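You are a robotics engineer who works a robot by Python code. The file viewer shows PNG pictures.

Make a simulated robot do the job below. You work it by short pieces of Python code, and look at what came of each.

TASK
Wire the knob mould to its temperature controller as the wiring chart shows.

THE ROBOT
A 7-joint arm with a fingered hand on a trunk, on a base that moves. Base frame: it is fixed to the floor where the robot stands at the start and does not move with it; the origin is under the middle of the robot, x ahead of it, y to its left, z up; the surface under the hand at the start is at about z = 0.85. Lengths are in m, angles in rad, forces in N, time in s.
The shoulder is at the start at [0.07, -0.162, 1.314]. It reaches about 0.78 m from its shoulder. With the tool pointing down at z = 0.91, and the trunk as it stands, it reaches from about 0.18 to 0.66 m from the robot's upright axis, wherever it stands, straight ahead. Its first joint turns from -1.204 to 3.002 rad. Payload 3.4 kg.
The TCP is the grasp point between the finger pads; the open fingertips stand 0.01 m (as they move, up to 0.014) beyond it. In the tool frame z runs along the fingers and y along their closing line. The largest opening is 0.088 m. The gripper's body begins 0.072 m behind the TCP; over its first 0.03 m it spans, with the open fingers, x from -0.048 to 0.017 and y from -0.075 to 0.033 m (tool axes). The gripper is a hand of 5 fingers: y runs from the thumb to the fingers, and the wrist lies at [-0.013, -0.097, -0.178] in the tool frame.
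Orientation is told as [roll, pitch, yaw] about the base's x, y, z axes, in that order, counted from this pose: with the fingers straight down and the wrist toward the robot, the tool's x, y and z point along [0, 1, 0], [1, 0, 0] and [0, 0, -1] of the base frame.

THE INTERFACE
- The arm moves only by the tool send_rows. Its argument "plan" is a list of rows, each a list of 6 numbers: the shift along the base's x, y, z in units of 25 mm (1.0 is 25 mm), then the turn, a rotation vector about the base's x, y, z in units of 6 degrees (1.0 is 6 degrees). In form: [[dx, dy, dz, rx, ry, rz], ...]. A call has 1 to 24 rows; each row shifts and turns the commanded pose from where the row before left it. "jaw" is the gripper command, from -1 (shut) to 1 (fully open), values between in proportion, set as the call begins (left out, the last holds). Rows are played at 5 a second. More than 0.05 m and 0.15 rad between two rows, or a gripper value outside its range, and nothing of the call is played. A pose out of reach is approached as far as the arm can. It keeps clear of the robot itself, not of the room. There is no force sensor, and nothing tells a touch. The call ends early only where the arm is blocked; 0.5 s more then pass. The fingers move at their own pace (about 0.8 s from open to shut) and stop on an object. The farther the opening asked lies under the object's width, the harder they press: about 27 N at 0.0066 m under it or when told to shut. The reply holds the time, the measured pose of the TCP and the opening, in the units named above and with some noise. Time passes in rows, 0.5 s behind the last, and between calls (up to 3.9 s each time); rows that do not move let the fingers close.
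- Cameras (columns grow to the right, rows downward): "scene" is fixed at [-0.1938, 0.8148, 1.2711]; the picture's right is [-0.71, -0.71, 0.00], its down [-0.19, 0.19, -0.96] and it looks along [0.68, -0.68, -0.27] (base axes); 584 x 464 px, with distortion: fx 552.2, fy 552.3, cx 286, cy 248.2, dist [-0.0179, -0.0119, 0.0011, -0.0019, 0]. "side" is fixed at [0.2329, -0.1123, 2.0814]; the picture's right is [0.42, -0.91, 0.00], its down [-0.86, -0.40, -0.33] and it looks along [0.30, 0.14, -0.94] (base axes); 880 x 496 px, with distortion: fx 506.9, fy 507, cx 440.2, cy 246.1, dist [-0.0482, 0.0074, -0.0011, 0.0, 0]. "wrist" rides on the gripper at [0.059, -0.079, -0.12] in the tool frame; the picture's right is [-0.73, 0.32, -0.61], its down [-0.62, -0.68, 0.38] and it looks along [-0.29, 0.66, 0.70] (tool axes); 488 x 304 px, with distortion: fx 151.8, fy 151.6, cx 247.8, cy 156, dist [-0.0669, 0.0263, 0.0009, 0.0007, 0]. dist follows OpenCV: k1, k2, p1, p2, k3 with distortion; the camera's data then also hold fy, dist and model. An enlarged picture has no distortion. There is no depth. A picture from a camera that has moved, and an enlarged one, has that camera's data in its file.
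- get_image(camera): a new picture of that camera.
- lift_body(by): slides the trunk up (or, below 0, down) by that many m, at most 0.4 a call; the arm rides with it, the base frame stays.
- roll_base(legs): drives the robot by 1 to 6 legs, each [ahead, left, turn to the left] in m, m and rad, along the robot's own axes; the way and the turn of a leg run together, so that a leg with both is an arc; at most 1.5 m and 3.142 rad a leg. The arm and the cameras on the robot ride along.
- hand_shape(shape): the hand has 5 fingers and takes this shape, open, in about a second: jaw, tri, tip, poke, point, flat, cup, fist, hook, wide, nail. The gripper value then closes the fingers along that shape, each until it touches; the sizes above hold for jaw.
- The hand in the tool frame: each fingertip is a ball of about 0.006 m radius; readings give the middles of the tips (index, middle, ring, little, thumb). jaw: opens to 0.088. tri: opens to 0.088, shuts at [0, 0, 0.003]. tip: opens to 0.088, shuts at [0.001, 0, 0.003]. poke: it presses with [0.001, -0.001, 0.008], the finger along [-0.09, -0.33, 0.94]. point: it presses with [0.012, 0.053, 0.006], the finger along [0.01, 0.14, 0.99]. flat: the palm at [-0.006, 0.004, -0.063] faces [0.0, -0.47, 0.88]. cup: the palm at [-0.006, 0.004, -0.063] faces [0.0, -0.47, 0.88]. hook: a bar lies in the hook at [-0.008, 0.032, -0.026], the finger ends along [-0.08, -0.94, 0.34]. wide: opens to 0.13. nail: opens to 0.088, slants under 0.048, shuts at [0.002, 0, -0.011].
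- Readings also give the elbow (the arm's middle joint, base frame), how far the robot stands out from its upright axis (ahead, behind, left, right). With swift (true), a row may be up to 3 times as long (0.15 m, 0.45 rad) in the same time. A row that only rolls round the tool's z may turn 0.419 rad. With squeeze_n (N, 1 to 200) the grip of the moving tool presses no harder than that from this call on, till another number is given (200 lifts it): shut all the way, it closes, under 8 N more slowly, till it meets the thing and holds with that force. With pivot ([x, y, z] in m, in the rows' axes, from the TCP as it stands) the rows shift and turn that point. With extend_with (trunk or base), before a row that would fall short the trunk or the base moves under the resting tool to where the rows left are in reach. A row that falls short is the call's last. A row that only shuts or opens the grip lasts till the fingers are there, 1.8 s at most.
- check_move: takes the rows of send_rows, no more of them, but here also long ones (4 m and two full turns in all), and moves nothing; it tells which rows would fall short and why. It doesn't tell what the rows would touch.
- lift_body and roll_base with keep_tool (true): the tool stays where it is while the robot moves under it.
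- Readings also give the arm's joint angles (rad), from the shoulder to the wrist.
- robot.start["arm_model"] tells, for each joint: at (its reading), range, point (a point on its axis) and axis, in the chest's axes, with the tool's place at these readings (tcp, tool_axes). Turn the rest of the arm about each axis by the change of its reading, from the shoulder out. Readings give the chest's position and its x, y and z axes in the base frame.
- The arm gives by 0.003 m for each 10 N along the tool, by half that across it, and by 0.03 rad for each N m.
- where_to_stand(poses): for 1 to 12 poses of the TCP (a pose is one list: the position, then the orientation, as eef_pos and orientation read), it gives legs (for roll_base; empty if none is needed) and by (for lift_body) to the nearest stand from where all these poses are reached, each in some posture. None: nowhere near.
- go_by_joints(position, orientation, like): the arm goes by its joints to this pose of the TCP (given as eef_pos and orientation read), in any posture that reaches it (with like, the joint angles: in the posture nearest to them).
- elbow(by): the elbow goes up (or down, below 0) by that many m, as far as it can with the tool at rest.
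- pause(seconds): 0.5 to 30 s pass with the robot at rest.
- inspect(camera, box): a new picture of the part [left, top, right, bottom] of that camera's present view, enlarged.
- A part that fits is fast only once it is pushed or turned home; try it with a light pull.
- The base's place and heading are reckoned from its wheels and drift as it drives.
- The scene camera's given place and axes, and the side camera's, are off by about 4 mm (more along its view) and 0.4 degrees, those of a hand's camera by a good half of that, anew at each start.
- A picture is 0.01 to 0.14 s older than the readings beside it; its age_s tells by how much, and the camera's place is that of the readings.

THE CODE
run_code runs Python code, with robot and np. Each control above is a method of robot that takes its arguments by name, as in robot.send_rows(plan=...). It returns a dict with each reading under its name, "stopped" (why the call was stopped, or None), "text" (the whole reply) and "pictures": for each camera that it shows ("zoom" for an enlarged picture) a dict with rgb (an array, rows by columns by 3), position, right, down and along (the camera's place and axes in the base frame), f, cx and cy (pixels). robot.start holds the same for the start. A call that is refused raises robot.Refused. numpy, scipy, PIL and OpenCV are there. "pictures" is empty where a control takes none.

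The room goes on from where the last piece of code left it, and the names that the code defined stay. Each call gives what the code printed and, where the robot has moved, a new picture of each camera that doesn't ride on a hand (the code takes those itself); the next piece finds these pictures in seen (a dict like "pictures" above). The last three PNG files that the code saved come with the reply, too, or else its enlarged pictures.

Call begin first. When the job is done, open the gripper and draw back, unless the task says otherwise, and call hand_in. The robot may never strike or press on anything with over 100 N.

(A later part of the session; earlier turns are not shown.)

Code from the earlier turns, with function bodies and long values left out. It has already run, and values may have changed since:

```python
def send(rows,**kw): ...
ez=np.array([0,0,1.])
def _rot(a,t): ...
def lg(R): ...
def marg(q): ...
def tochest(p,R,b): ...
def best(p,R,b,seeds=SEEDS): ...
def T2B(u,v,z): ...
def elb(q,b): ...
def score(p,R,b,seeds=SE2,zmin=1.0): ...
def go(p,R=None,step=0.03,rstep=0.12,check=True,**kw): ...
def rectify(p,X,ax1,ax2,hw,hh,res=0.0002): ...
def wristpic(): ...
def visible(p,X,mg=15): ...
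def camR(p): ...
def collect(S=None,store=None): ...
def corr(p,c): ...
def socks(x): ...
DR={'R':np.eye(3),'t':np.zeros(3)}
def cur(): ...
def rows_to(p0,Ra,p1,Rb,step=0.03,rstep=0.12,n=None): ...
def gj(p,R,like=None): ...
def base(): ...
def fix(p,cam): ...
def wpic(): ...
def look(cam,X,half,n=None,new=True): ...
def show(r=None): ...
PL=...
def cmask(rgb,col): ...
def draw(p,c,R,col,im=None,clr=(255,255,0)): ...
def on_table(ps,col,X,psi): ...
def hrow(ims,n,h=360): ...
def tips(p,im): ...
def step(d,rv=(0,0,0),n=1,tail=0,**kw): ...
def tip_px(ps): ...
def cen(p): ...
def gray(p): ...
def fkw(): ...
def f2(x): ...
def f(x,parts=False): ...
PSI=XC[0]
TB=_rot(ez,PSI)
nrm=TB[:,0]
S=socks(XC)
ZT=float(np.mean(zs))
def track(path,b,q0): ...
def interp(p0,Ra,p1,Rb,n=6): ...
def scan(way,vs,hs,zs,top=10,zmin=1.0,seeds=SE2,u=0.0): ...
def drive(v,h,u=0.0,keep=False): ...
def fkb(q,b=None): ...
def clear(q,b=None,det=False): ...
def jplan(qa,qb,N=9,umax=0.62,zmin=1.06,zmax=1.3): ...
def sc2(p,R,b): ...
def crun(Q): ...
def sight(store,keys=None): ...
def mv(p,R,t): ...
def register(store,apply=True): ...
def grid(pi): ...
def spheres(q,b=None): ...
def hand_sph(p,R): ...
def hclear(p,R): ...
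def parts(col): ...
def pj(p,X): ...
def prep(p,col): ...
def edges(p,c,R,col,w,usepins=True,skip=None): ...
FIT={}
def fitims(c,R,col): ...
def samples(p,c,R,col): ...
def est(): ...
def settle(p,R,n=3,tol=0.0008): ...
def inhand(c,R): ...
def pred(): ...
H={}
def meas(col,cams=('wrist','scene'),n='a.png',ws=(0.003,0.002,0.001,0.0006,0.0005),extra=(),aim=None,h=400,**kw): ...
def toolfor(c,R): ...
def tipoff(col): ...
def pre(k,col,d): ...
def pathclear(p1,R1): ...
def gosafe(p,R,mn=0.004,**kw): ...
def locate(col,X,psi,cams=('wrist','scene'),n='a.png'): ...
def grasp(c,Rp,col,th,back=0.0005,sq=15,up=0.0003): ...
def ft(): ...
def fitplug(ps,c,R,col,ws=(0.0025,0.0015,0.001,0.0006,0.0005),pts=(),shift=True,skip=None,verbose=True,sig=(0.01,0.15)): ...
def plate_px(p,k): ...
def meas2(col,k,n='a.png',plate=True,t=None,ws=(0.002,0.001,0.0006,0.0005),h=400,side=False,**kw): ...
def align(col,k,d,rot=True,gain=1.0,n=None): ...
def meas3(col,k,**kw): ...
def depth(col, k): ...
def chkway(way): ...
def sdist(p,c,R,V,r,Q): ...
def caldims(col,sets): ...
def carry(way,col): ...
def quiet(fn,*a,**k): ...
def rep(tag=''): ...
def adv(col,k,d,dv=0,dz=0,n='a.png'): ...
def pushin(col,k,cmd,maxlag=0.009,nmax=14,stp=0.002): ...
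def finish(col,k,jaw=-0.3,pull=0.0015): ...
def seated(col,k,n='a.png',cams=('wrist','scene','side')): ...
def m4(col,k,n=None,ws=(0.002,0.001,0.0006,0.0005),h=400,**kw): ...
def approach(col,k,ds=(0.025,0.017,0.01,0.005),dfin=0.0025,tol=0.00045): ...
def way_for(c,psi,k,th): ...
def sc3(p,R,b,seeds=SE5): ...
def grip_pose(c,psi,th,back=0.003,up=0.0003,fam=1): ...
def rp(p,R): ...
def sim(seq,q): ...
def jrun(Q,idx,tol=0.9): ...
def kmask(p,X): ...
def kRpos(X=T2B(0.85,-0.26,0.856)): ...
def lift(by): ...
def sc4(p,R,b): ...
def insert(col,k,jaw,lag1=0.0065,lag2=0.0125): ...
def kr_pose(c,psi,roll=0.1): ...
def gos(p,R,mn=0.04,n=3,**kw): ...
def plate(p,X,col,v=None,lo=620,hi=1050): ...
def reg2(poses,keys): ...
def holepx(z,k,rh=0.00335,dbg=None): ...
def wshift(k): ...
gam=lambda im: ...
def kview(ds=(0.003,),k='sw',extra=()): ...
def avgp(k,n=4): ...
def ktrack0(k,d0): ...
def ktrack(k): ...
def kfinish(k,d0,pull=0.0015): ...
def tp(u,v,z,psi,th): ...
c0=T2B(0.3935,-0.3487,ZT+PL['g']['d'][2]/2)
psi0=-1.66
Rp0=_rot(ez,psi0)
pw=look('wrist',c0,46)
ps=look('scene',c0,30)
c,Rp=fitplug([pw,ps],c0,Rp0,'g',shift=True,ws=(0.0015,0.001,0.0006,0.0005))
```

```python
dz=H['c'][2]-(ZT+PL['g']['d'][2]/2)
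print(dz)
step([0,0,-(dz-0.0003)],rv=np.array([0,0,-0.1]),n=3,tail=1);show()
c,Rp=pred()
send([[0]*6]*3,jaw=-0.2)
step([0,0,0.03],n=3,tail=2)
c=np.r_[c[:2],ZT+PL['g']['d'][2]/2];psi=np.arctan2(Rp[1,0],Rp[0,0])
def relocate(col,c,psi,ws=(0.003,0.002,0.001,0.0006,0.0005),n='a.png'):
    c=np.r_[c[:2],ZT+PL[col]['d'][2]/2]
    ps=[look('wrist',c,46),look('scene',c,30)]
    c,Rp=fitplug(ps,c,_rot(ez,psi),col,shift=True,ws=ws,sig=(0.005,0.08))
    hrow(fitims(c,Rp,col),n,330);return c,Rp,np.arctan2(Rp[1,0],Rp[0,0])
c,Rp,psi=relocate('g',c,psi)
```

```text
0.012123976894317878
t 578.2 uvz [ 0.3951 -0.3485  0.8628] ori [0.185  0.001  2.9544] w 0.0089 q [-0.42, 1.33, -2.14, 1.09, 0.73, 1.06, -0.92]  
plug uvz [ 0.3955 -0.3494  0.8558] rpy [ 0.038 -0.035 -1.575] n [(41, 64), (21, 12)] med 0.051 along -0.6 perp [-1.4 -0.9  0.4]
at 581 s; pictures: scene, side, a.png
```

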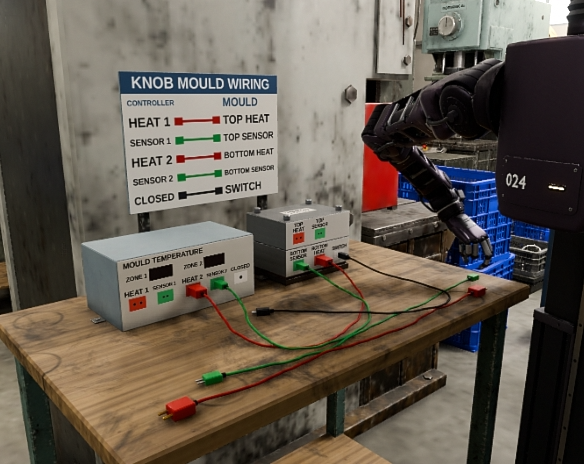

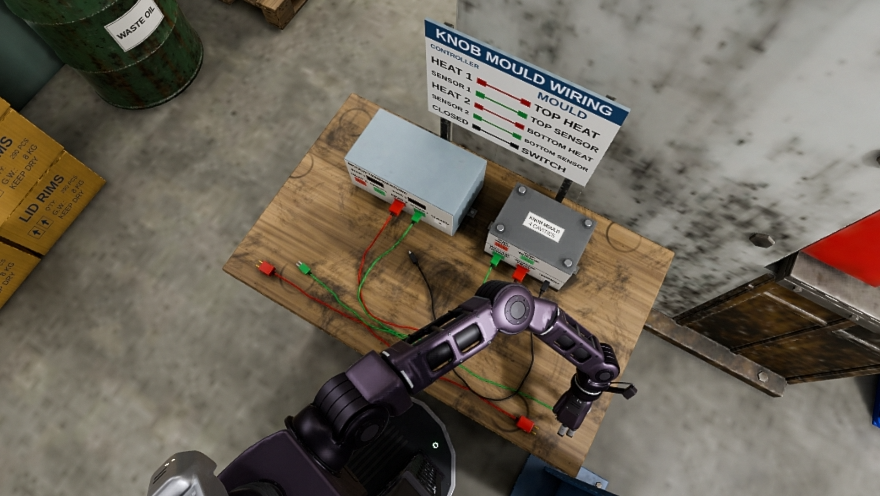

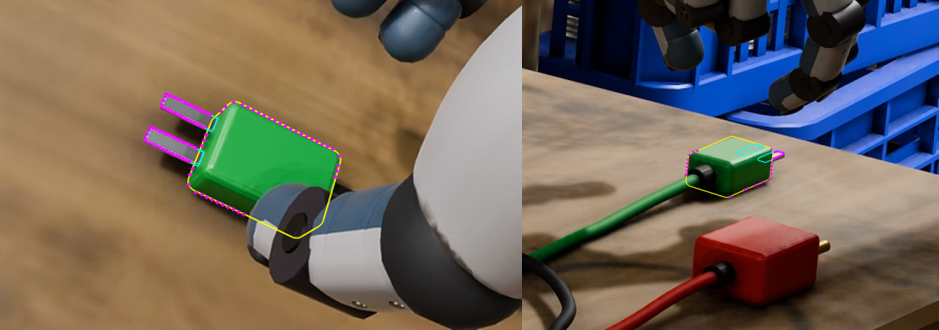

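```python
grasp(c,Rp,'g',0.19,back=0.0012,sq=10,up=0.0)
step([0,0,0.008],n=2,tail=2);ft();meas('g',n=None)
robot.pause(seconds=4);send([[0]*6]);ft()
meas('g')
```

```text
clear [0.138 0.111 0.074 0.049 0.129]
settle err [-0.6 -0.4 -1.6]
t 584.7 uvz [ 0.396  -0.3447  0.8626] ori [0.198  0.001  3.0624] w 0.0363 q [-0.37, 1.37, -2.12, 1.17, 0.64, 0.92, -0.95]  
in hand [3.3 0.5 7.5] [-3.105 -0.163  0.004]
0.0144 [[0.0072, 0.0108, 0.0037], [-0.0082, 0.012, 0.0025], [0.0, -0.013, 0.0013]]
w 0.0139 [[7.4, 11.4, 4.0], [-8.2, 12.0, 2.5], [0.0, -13.0, 1.3]]
plug uvz [ 0.3964 -0.3505  0.864 ] rpy [ 0.062 -0.003 -1.536] n [(39, 66), (27, 0)] med 0.05 along 0.8 perp [-0.2 -0.1  0.1]
in hand [ 2.2 -1.4  8.4] [-3.074 -0.197 -0.037]
w 0.0131 [[7.4, 11.4, 4.0], [-6.8, 12.4, 3.4], [-0.7, -15.3, 2.3]]
plug uvz [ 0.3967 -0.3503  0.8637] rpy [ 0.043 -0.007 -1.522] n [(39, 66), (27, 0)] med 0.05 along 0.8 perp [-0.1 -0.1  0.1]
in hand [ 2.  -1.9  8.6] [-3.09  -0.192 -0.051]
at 592 s; pictures: scene, side, a.png
```

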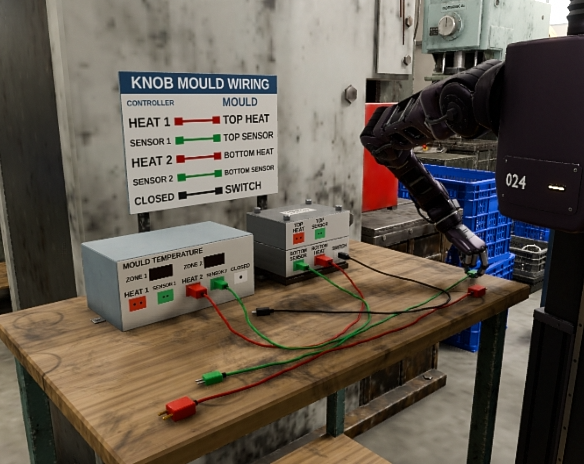

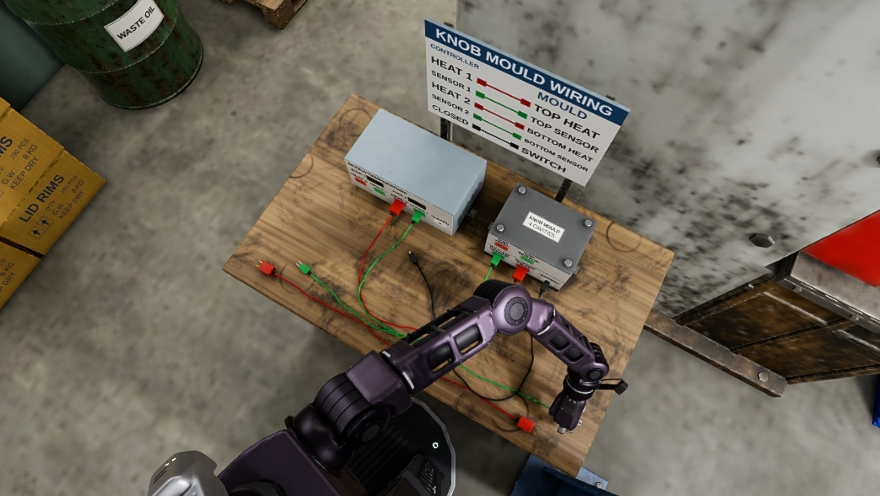

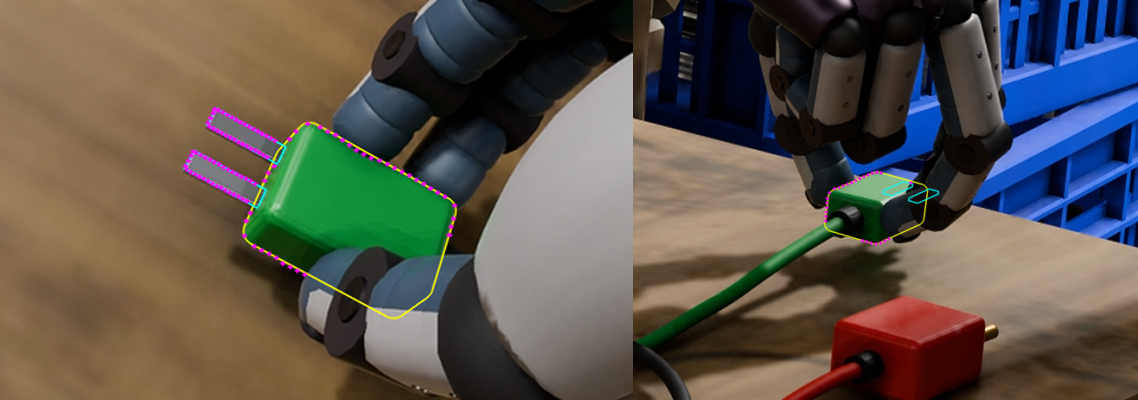

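```python
dz=H['c'][2]-(ZT+PL['g']['d'][2]/2)
step([0,0,-(dz-0.0002)],n=2,tail=1);show()
send([[0]*6]*3,jaw=-0.3)
cc,RR=pred()
cc,RR=fitplug([look('wrist',cc,46),look('scene',cc,30)],cc,RR,'g',ws=(0.002,0.001,0.0006,0.0005));print(np.round(np.array(inhand(cc,RR)[0])*1000,1))
hrow([look('scene',cc,18)['rgb'],look('wrist',cc,46)['rgb']],'a.png',400);ft()
```

```text
t 592.5 uvz [ 0.3961 -0.346   0.8627] ori [0.198  0.001  3.0624] w 0.0123 q [-0.38, 1.37, -2.11, 1.18, 0.64, 0.92, -0.96]  
plug uvz [ 0.3968 -0.3501  0.8554] rpy [ 0.063 -0.012 -1.54 ] n [(45, 66), (32, 10)] med 0.066 along 1.0 perp [ 0.1  0.  -0. ]
in hand [ 2.4 -0.7  8.2] [-3.073 -0.188 -0.033]
[ 2.4 -0.7  8.2]
w 0.0293 [[6.4, 22.9, 4.5], [-6.6, 21.2, 3.1], [0.2, -22.7, 2.9]]
at 594 s; pictures: scene, side, a.png
```

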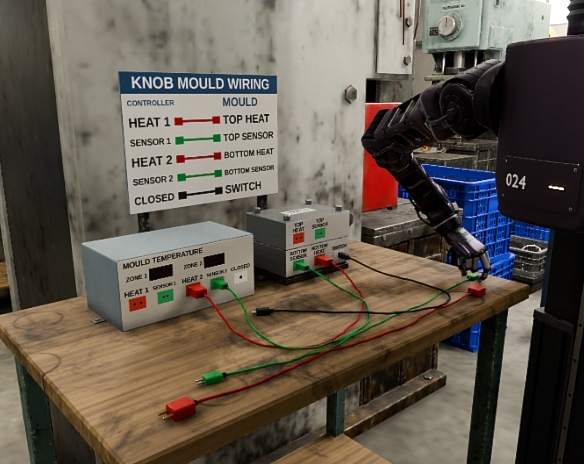

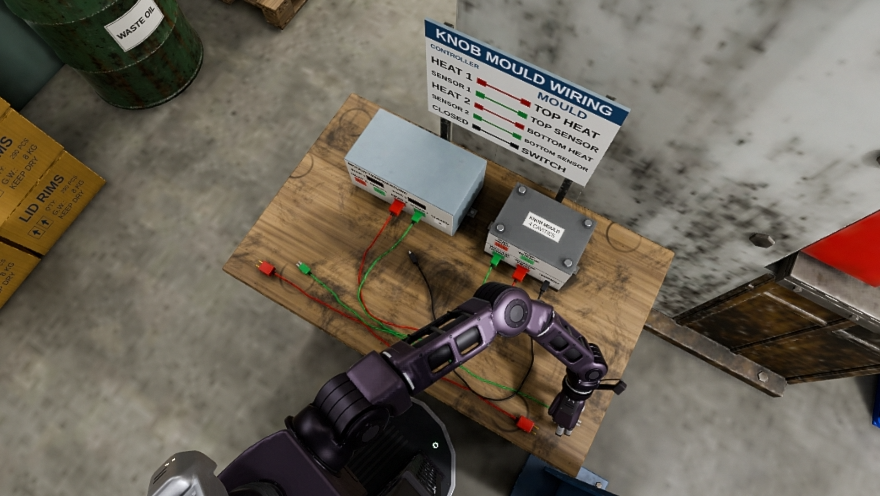

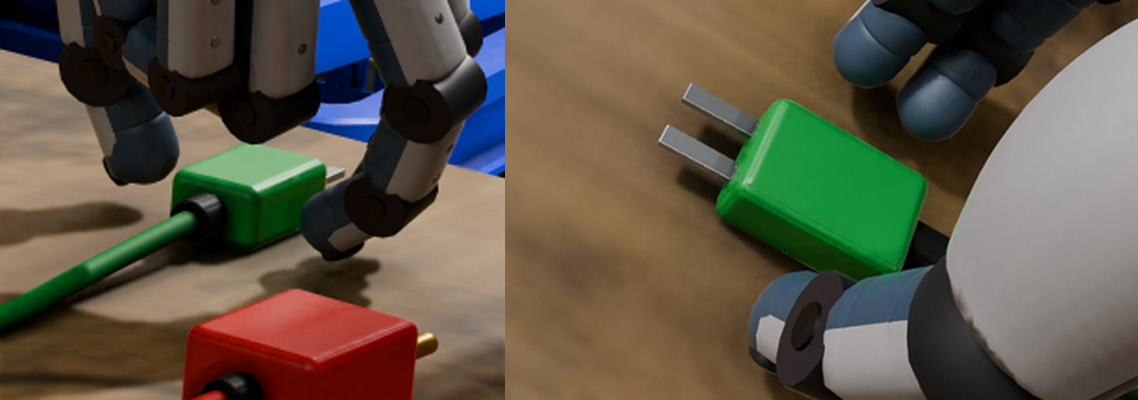

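```python
a=RR[:,0]*[1,1,0]
step(np.array([0,0,-0.0018])+0.0008*a,rv=np.array([0,0,0.033]),n=2,tail=2);show()
H['x'],H['R']=inhand(cc,RR)
send([[0]*6]*2,jaw=-1,squeeze_n=10);ft()
step([0,0,0.008],n=2,tail=2);ft();meas('g',n=None)
robot.pause(seconds=4);send([[0]*6]);ft()
meas('g')
```

```text
t 595.0 uvz [ 0.3953 -0.3472  0.8605] ori [0.197  0.001  3.0924] w 0.0298 q [-0.37, 1.37, -2.11, 1.18, 0.63, 0.89, -0.97]  
in hand [ 1.9 -1.4  5.6] [-3.079 -0.185 -0.002]
w 0.0115 [[8.8, 10.5, 4.5], [-6.4, 12.2, 2.3], [0.2, -14.3, 4.0]]
w 0.0109 [[8.8, 10.5, 4.5], [-6.4, 12.2, 2.3], [0.2, -14.3, 4.0]]
plug uvz [ 0.3965 -0.3499  0.8632] rpy [ 0.045  0.006 -1.49 ] n [(38, 66), (27, 2)] med 0.055 along 0.1 perp [-0.2 -0.2  0.1]
in hand [ 1.9 -1.9  5.6] [-3.087 -0.203 -0.053]
w 0.0111 [[8.8, 10.5, 4.5], [-6.4, 12.2, 2.3], [0.2, -14.3, 4.0]]
plug uvz [ 0.3965 -0.3499  0.8634] rpy [ 0.031 -0.015 -1.49 ] n [(38, 64), (28, 1)] med 0.052 along 0.2 perp [-0.3 -0.3  0.1]
in hand [ 2.  -1.9  5.4] [-3.101 -0.182 -0.053]
at 602 s; pictures: scene, side, a.png
```

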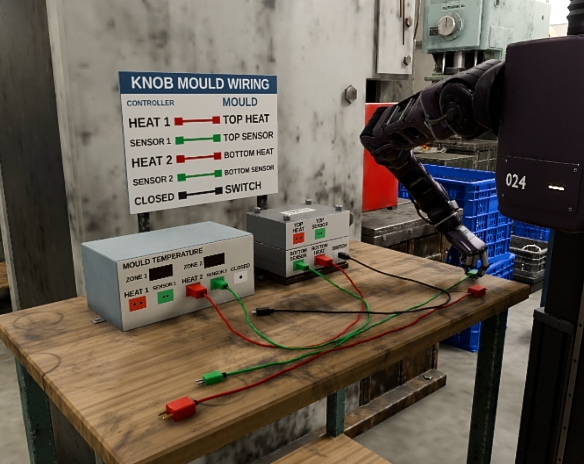

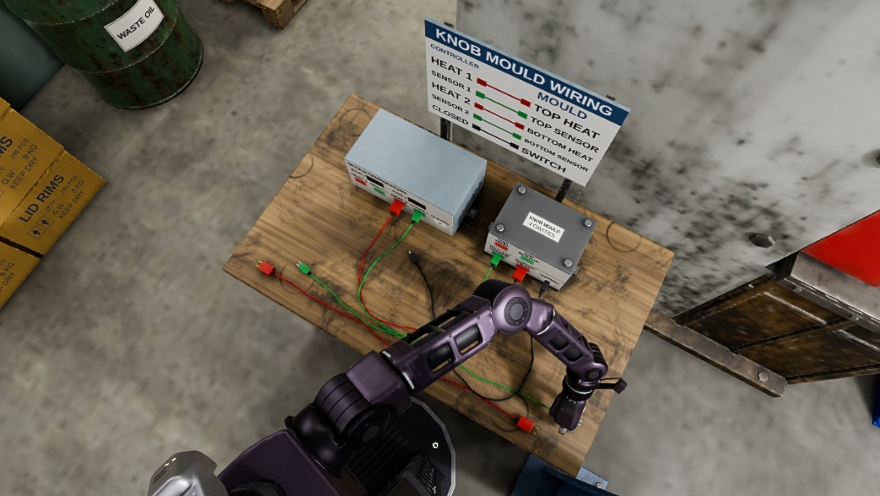

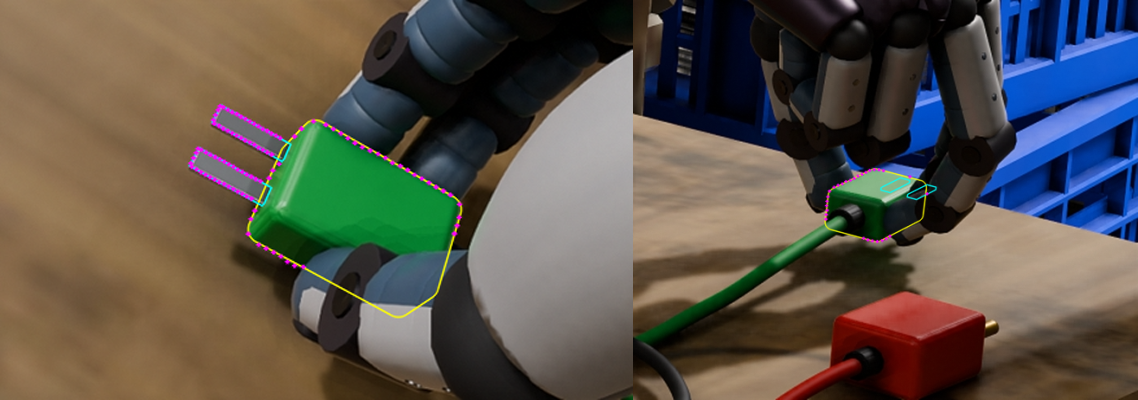

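```python
ok=carry([(T2B(0.44,-0.32,0.90),-1.2),(T2B(0.51,-0.24,0.94),-0.65)],'g')
meas('g')
```

```text
t 603.3 uvz [ 0.4401 -0.3193  0.9047] ori [ 0.179  -0.028  -2.8236] w 0.0111 q [-0.22, 1.65, -2.03, 1.44, 0.13, 0.62, -0.92]  
w 0.0111 [[8.8, 10.5, 4.5], [-6.4, 12.2, 2.3], [0.2, -14.3, 4.0]]
t 605.5 uvz [ 0.5048 -0.2388  0.9446] ori [ 0.186  -0.032  -2.2666] w 0.0111 q [-0.6, 1.95, -1.45, 1.78, -0.71, 0.32, -0.45]  
w 0.0111 [[8.8, 10.5, 4.5], [-6.4, 12.2, 2.3], [0.2, -14.3, 4.0]]
plug uvz [ 0.5072 -0.2403  0.9395] rpy [ 0.002 -0.025 -0.554] n [(38, 64), (34, 2)] med 0.082 along -1.7 perp [-0.2 -0.2  0.2]
in hand [ 1.8 -0.3  5.5] [-3.096 -0.159 -0.064]
at 606 s; pictures: scene, side, a.png
```

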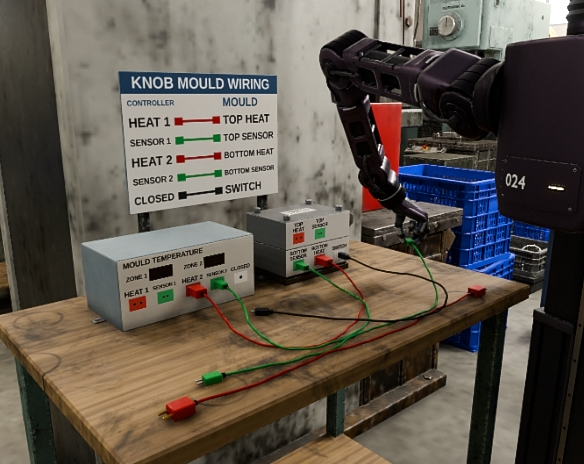

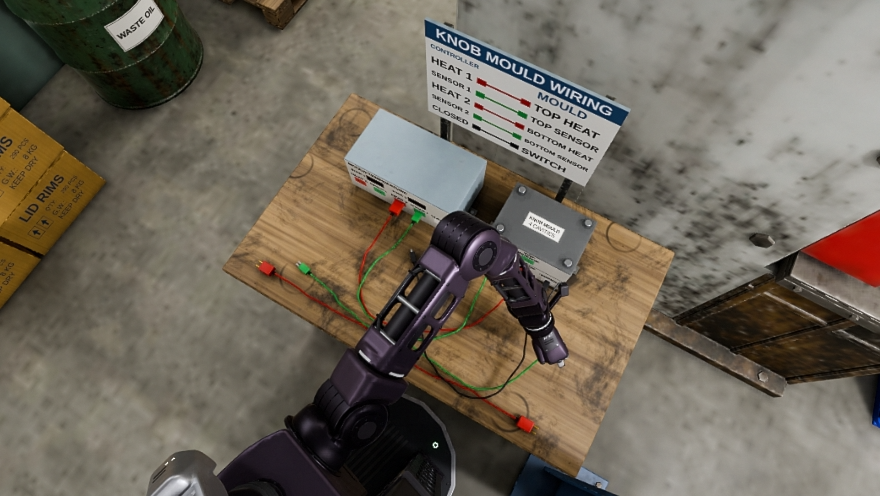

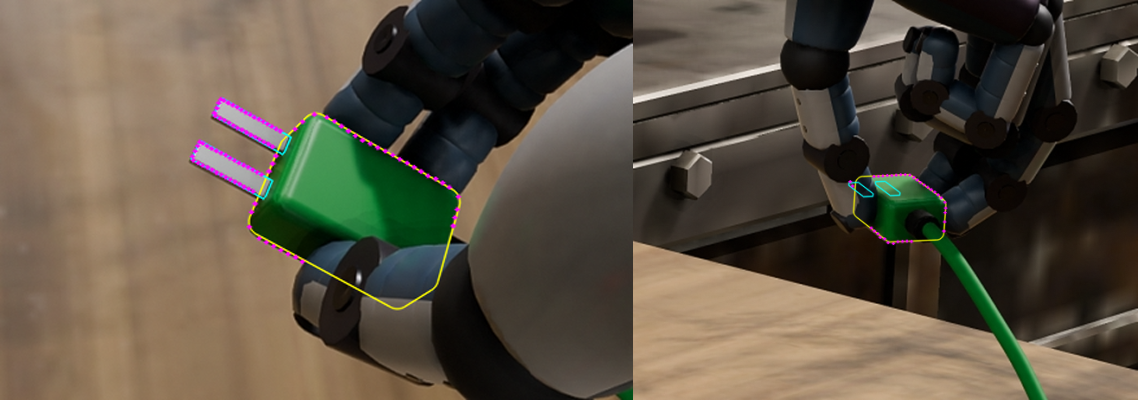

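```python
tgt=pre('ts','g',0.035)
print(chkway([toolfor(T2B(0.565,-0.16,0.957),_rot(ez,-0.3)),toolfor(tgt,TB),toolfor(pre('ts','g',-0.02),TB)]))
ok=carry([(T2B(0.565,-0.16,0.957),-0.3),(tgt,PSI)],'g')
TS=[];m4('g','ts',n='a.png')
```

```text
n/leg 8 every row is in reach
True
t 607.9 uvz [ 0.5631 -0.1612  0.9631] ori [ 0.164  -0.039  -1.9346] w 0.0101 q [-0.8, 2.14, -1.18, 1.82, -0.92, 0.32, -0.39]  
w 0.0101 [[6.4, 10.3, 3.1], [-7.6, 11.5, 3.1], [-0.4, -15.0, 4.1]]
t 609.6 uvz [ 0.5902 -0.0911  0.9614] ori [ 0.163  -0.033  -1.7176] w 0.0101 q [-0.95, 2.26, -0.98, 1.84, -1.08, 0.29, -0.26]  
w 0.0101 [[6.4, 10.3, 3.1], [-7.6, 11.5, 3.1], [-0.4, -15.0, 4.1]]
 tip [-37.59   0.68  -1.12] rot [-0.088  0.008 -0.024] hand [ 0.8 -1.7  5.7] n [(35, 64), (31, 16)] t [-0.3 -0.2  0.1] perp [ 0.  0. -0.]
at 610 s; pictures: scene, side, a.png
```

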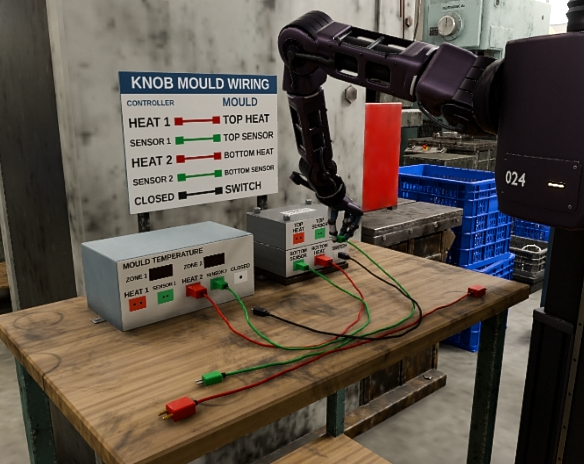

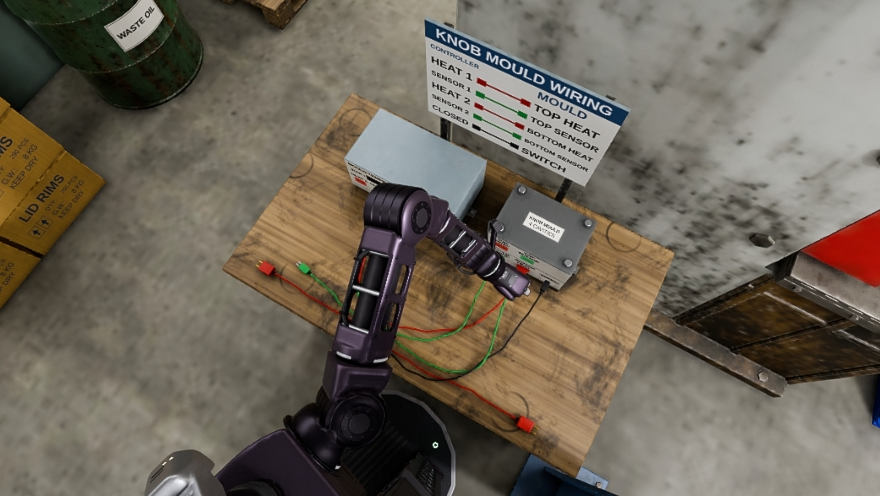

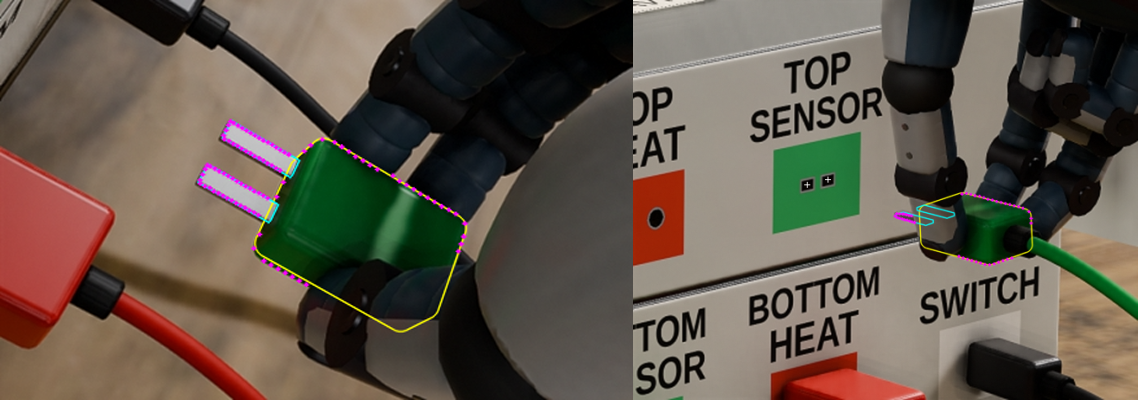

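```python
approach('g','ts');show();ft()
```

```text
tip [-23.96  -0.19   0.04] rot [-0.004 -0.003 -0.001] hand [ 1.5 -2.5  6.5] n [(37, 64), (32, 20)] t [-1.1 -1.8  0.8] perp [ 0.1  0.1 -0.1]
 tip [-16.36   0.41   0.71] rot [ 0.021 -0.03   0.008] hand [ 2.2 -2.1  5.5] n [(37, 64), (31, 20)] t None perp [ 0.  0. -0.]
 tip [-11.5    1.23   1.  ] rot [0.01  0.003 0.005] hand [ 1.4 -2.4  5.5] n [(37, 64), (32, 18)] t None perp [ 0.3  0.4 -0.3]
 tip [-2.41 -1.51 -0.43] rot [ 0.026 -0.014  0.015] hand [ 3.1 -1.7  4.8] n [(36, 56), (30, 19)] t None perp [ 0.4  0.6 -0.4]
 tip [-3.75 -0.19 -0.19] rot [ 0.028 -0.001  0.002] hand [ 1.6 -2.1  6.7] n [(37, 60), (31, 18)] t None perp [ 0.8  1.  -0.8]
t 614.3 uvz [ 0.6236 -0.0926  0.9625] ori [ 0.139   0.031  -1.6966] w 0.0101 q [-0.72, 2.14, -1.05, 1.68, -1.03, 0.43, -0.49]  
w 0.0101 [[6.4, 10.3, 3.1], [-7.6, 11.5, 3.1], [-0.4, -15.0, 4.1]]
at 614 s; pictures: scene, side, a.png
```

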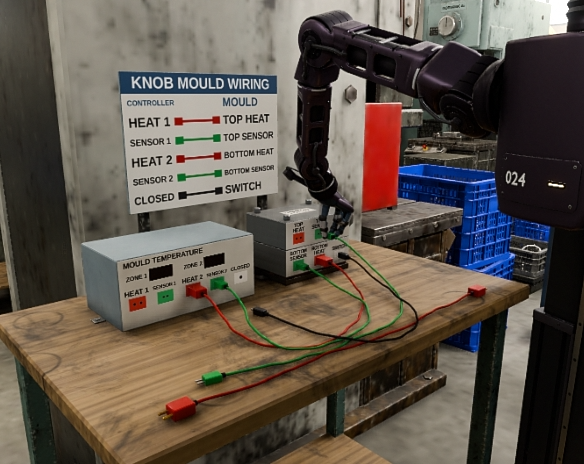

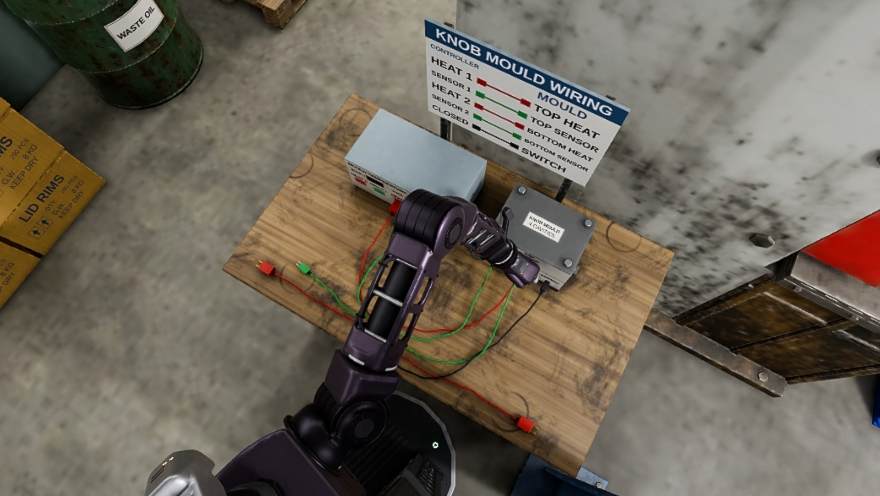

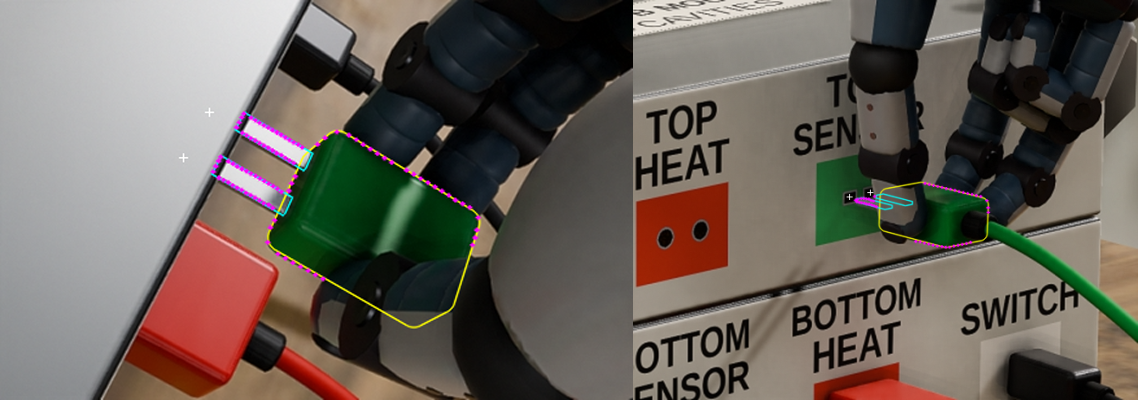

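```python
def mavg(col,k,n=3):
    Es=[]
    for i in range(n):
        m4(col,k);Es.append(H['e'].copy())
    H['e']=np.mean(Es,0);print('avg',np.round(H['e']*1000,2));return H['e']
mavg('g','ts')
e=H['e'];step(TB@np.array([-e[0]-0.0015,-e[1]*0.7,-e[2]*0.7]),tail=2)
mavg('g','ts',2)
hrow([look('scene',S['ts']-0.005*nrm,10)['rgb'],look('wrist',S['ts']-0.008*nrm,25)['rgb'],look('side',S['ts']-0.008*nrm,14)['rgb']],'a.png',400)
```

```text
tip [-3.78 -0.12 -0.2 ] rot [0.025 0.    0.004] hand [ 1.6 -2.1  6.6] n [(37, 60), (31, 18)] t None perp [ 0.8  1.1 -0.8]
 tip [-3.77 -0.1  -0.17] rot [ 0.024 -0.001  0.004] hand [ 1.6 -2.1  6.6] n [(37, 60), (32, 18)] t None perp [ 0.8  1.1 -0.8]
 tip [-3.77 -0.08 -0.13] rot [ 0.024 -0.003  0.005] hand [ 1.6 -2.1  6.6] n [(36, 60), (31, 18)] t None perp [ 0.8  1.1 -0.8]
avg [-3.77 -0.1  -0.17]
 tip [-0.5  -0.56  0.32] rot [-0.    -0.004  0.007] hand [ 1.9 -0.9  6.2] n [(37, 29), (32, 18)] t None perp [ 0.2  0.2 -0.2]
 tip [-0.54 -0.47  0.36] rot [-0.001 -0.004  0.008] hand [ 1.9 -1.   6.2] n [(37, 29), (32, 18)] t None perp [ 0.2  0.2 -0.2]
avg [-0.52 -0.52  0.34]
at 615 s; pictures: scene, side, a.png
```

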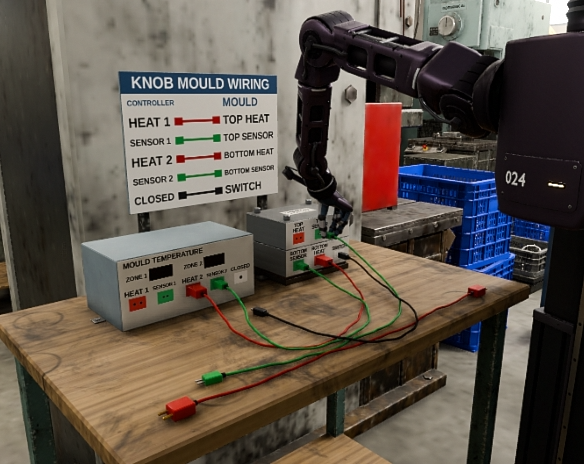

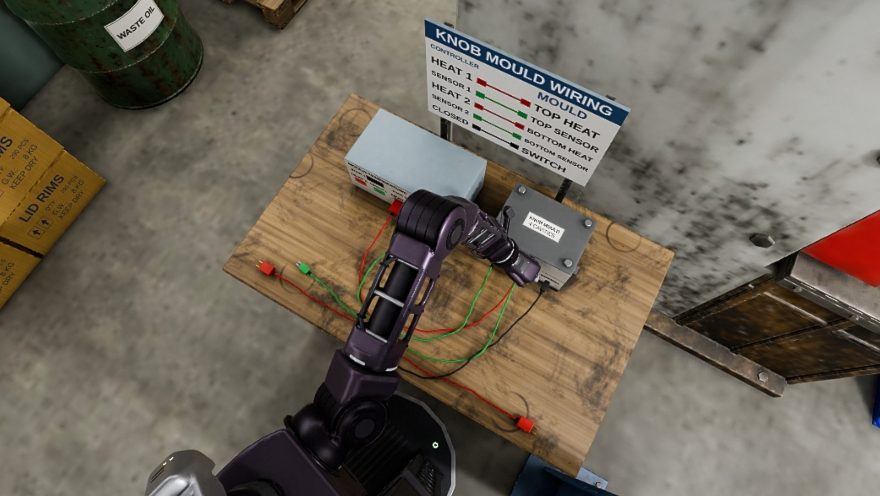

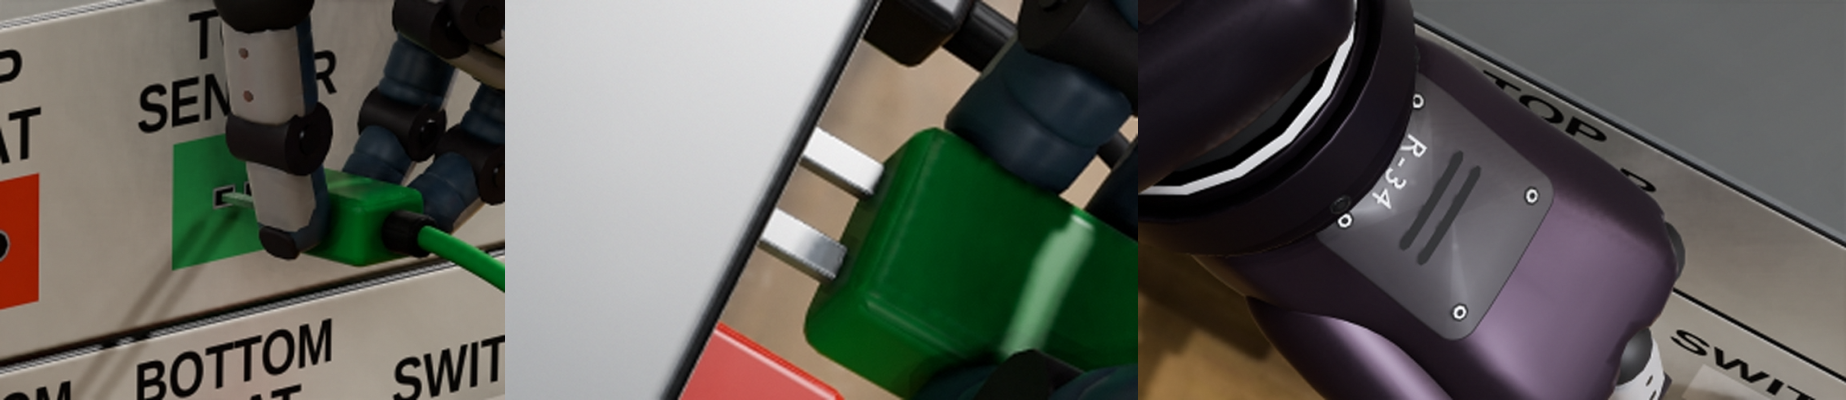

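```python
e=H['e'].copy();step(TB@np.array([-e[0],-0.6*e[1],-0.6*e[2]]),tail=2);H['e'][0]=0.0
d=pushin('g','ts',0.0,maxlag=0.0055,nmax=6)
```

```text
cmd 2.0 depth 0.87 tcp [-27.6  -0.4   6.5] fy [ 10.3  11.5 -15. ]
cmd 4.0 depth 2.22 tcp [-24.9  -0.7   5.7] fy [ 10.3  11.5 -15. ]
cmd 6.0 depth 2.64 tcp [-23.1  -1.1   4.7] fy [ 10.3  11.8 -15. ]
cmd 8.0 depth 3.64 tcp [-22.4  -1.3   6. ] fy [ 10.3  11.8 -15. ]
cmd 10.0 depth 5.71 tcp [-20.1  -1.6   5.3] fy [ 10.3  11.8 -15. ]
cmd 12.0 depth 6.07 tcp [-18.9  -0.8   5. ] fy [ 10.3  11.8 -15. ]
at 620 s; pictures: scene, side, a.png
```

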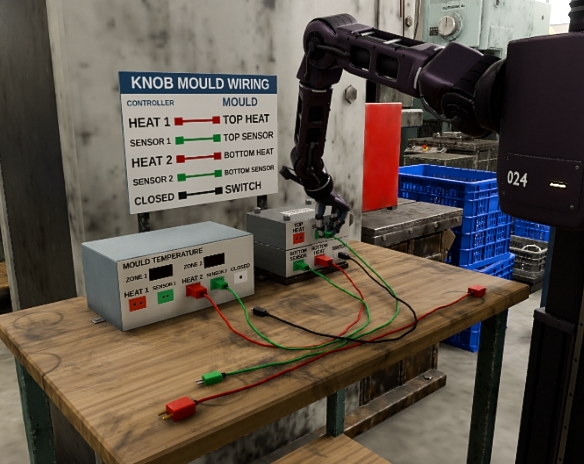

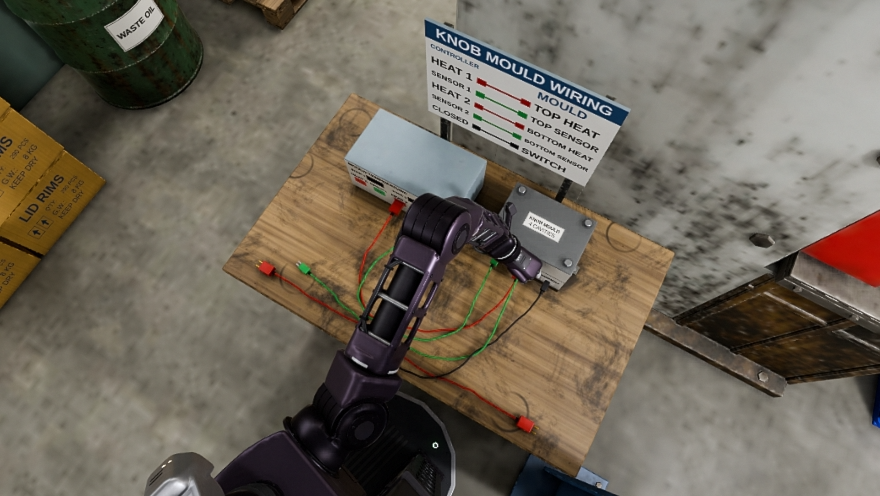

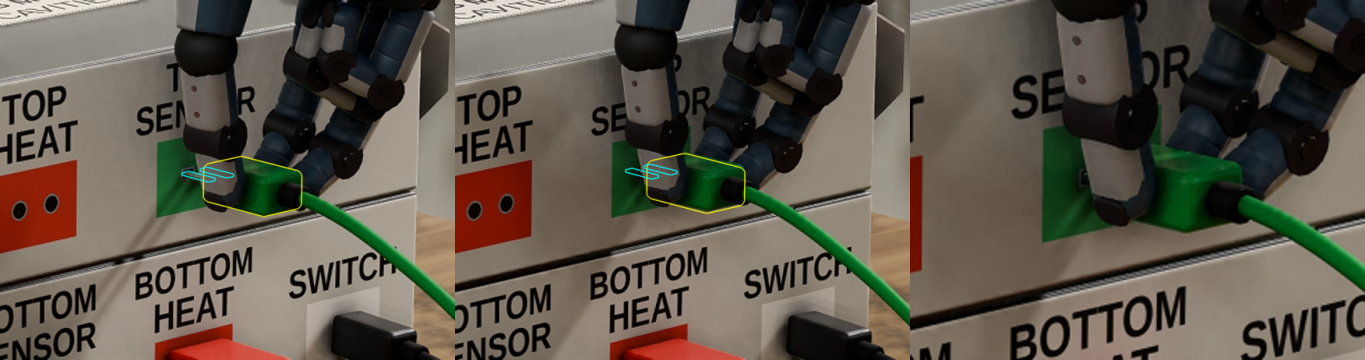

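```python
p,R=cur();print(hclear(p+0.007*nrm,R))
send([[0]*6]*2,jaw=-1,squeeze_n=15);ft()
d=pushin('g','ts',H['cmd'],maxlag=0.0115)
if d>PL['g']['pl']-0.0006:finish('g','ts',jaw=-0.3)
```

```text
[0.093 0.067 0.038 0.017 0.068]
w 0.0104 [[6.4, 10.3, 3.1], [-7.5, 12.9, 2.9], [-2.1, -13.6, 2.8]]
cmd 14.0 depth 6.02 tcp [-19.2  -0.8   5.1] fy [  9.5  12.9 -13.6]
cmd 16.0 depth 6.33 tcp [-18.1  -1.1   4.5] fy [  9.5  12.9 -13.6]
cmd 18.0 depth 10.01 tcp [-15.6  -1.8   5.1] fy [  9.5  12.9 -14.1]
cmd 20.0 depth 11.75 tcp [-13.2  -0.4   4.6] fy [  9.5  11.7 -14. ]
push 21.5 11.79
after light pull 12.77 [-0.0171  0.0006  0.0031]
t 630.7 uvz [ 0.5619 -0.0916  1.0051] ori [ 0.136   0.031  -1.7016] w 0.0312 q [-0.75, 2.37, -1.18, 2.02, -1.08, 0.2, -0.37]  
ts gap/offset mm [-0.34  1.03 -0.12] rot [-0.033  0.005 -0.043] [47, 30, 42]
at 631 s; pictures: scene, side, a.png
```

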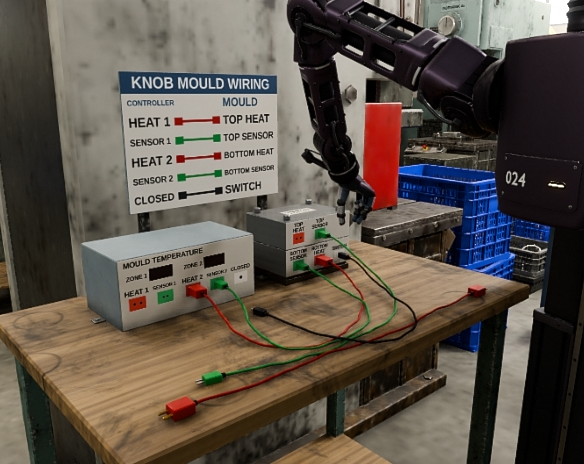

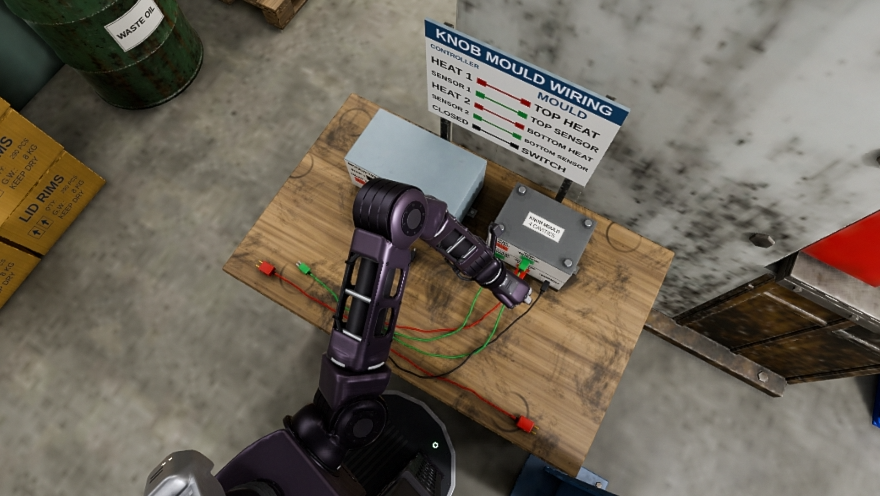

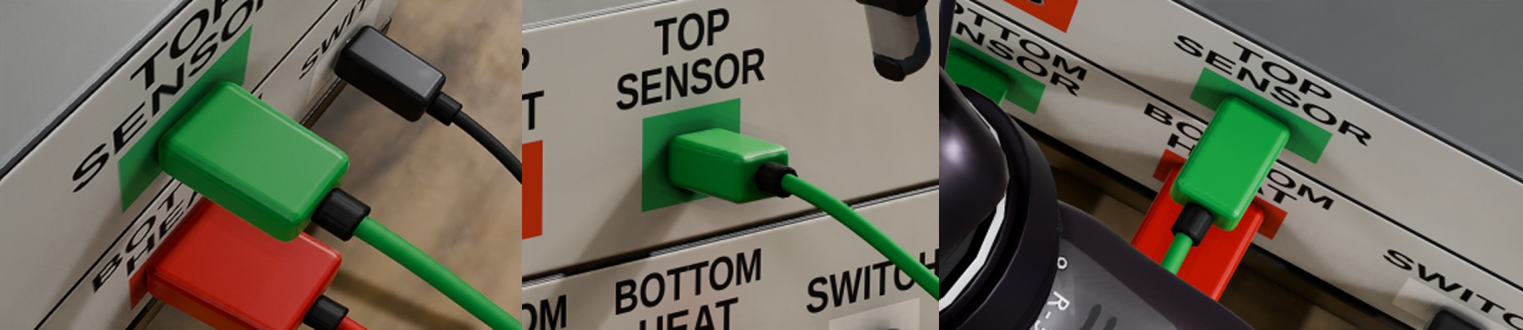

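```python
c,Rp,psi=locate('r',T2B(0.3345,-0.2642,ZT+0.005),-1.67,cams=('side','scene'))
p,R=grip_pose(c,psi,0.28,0.002,0.035)
way=[tp(0.45,-0.2,0.99,-0.9,0.25),(p+[0,0,0.04],R),(p-[0,0,0.035],R),tp(0.38,-0.19,0.92,-1.1,0.28),tp(0.47,-0.06,0.97,-0.4,0.28),tp(0.585,-0.023,0.962,PSI,0.28),tp(0.64,-0.023,0.962,PSI,0.28)]
print(psi,chkway(way),PL['r'])
```

```text
plug uvz [ 0.3343 -0.2641  0.8583] psi -1.662 rms 0.24
plug uvz [ 0.3345 -0.2642  0.8589] rpy [-0.005  0.034 -1.593] n [(79, 70), (27, 8)] med 0.072 along 0.0 perp [0. 0. 0.]
n/leg 3 every row is in reach
-1.6714967821685693 True {'d': (np.float64(0.03413869914540512), np.float64(0.025876356375450077), np.float64(0.01831768209080604)), 'rr': np.float64(0.0025838315041590357), 'py': np.float64(0.006511098535384603), 'pl': np.float64(0.014000707811351588), 'pw': (np.float64(0.0034243212568221782), np.float64(0.0034243212568221782))}
at 631 s; pictures: scene, side, a.png
```

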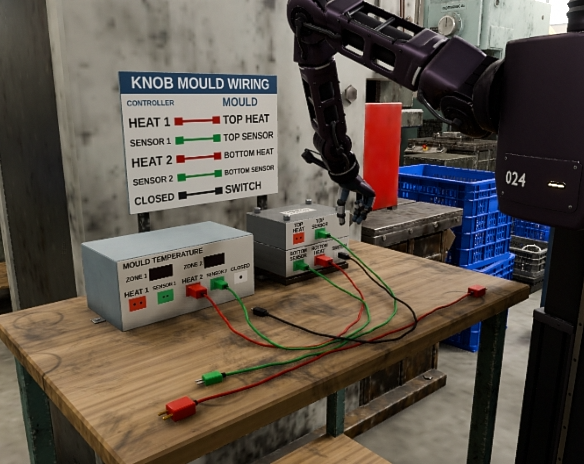

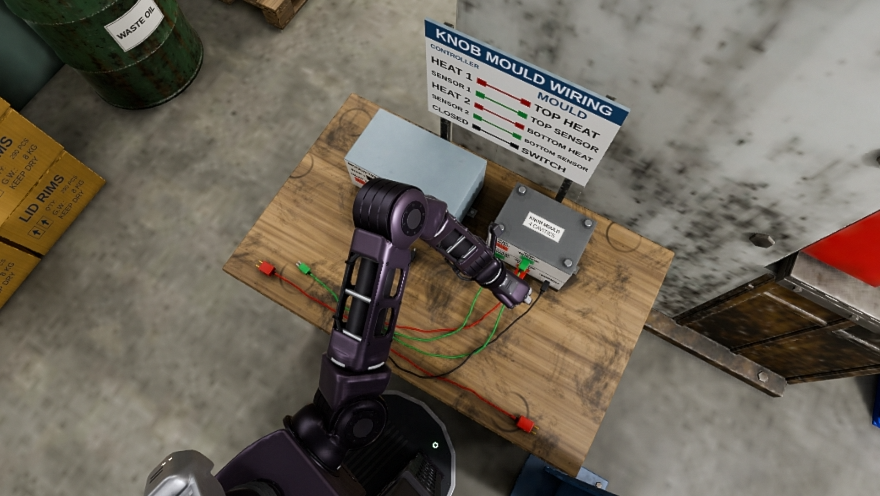

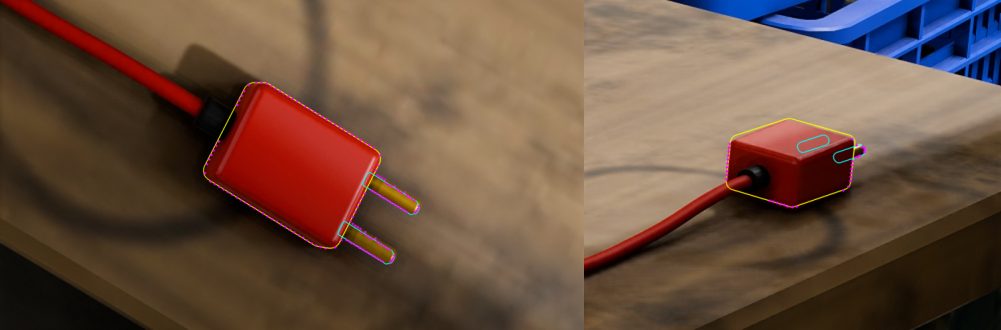

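```python
ok=gos(*way[0],jaw=0.05) and gos(*way[1])
if ok:
    gosafe(p,R);show()
    c,Rp,psi=relocate('r',c,-1.665,ws=(0.002,0.0015,0.001,0.0006,0.0005))
```

```text
t 633.9 uvz [ 0.4499 -0.2002  0.9903] ori [ 0.255   0.001  -2.4676] w 0.0451 q [-0.57, 2.14, -1.48, 2.09, -0.75, 0.26, -0.18]  
clear 0.161 elbow [0.4791 0.0409 1.389 ]
t 637.9 uvz [ 0.3364 -0.2623  0.9367] ori [0.277  0.007  3.0394] w 0.0451 q [0.15, 1.85, -2.27, 1.9, -0.04, 0.44, -0.45]  
clear 0.124 elbow [ 0.4732 -0.0664  1.3332]
t 638.7 uvz [ 0.3345 -0.2624  0.8977] ori [ 0.283  -0.002   3.0414] w 0.0451 q [0.13, 1.73, -2.26, 1.83, 0.09, 0.43, -0.52]  
plug uvz [ 0.3352 -0.2651  0.8587] rpy [ 0.002  0.027 -1.605] n [(58, 55), (25, 8)] med 0.058 along -1.0 perp [ 0.1  0.1 -0. ]
at 639 s; pictures: scene, side, a.png
```

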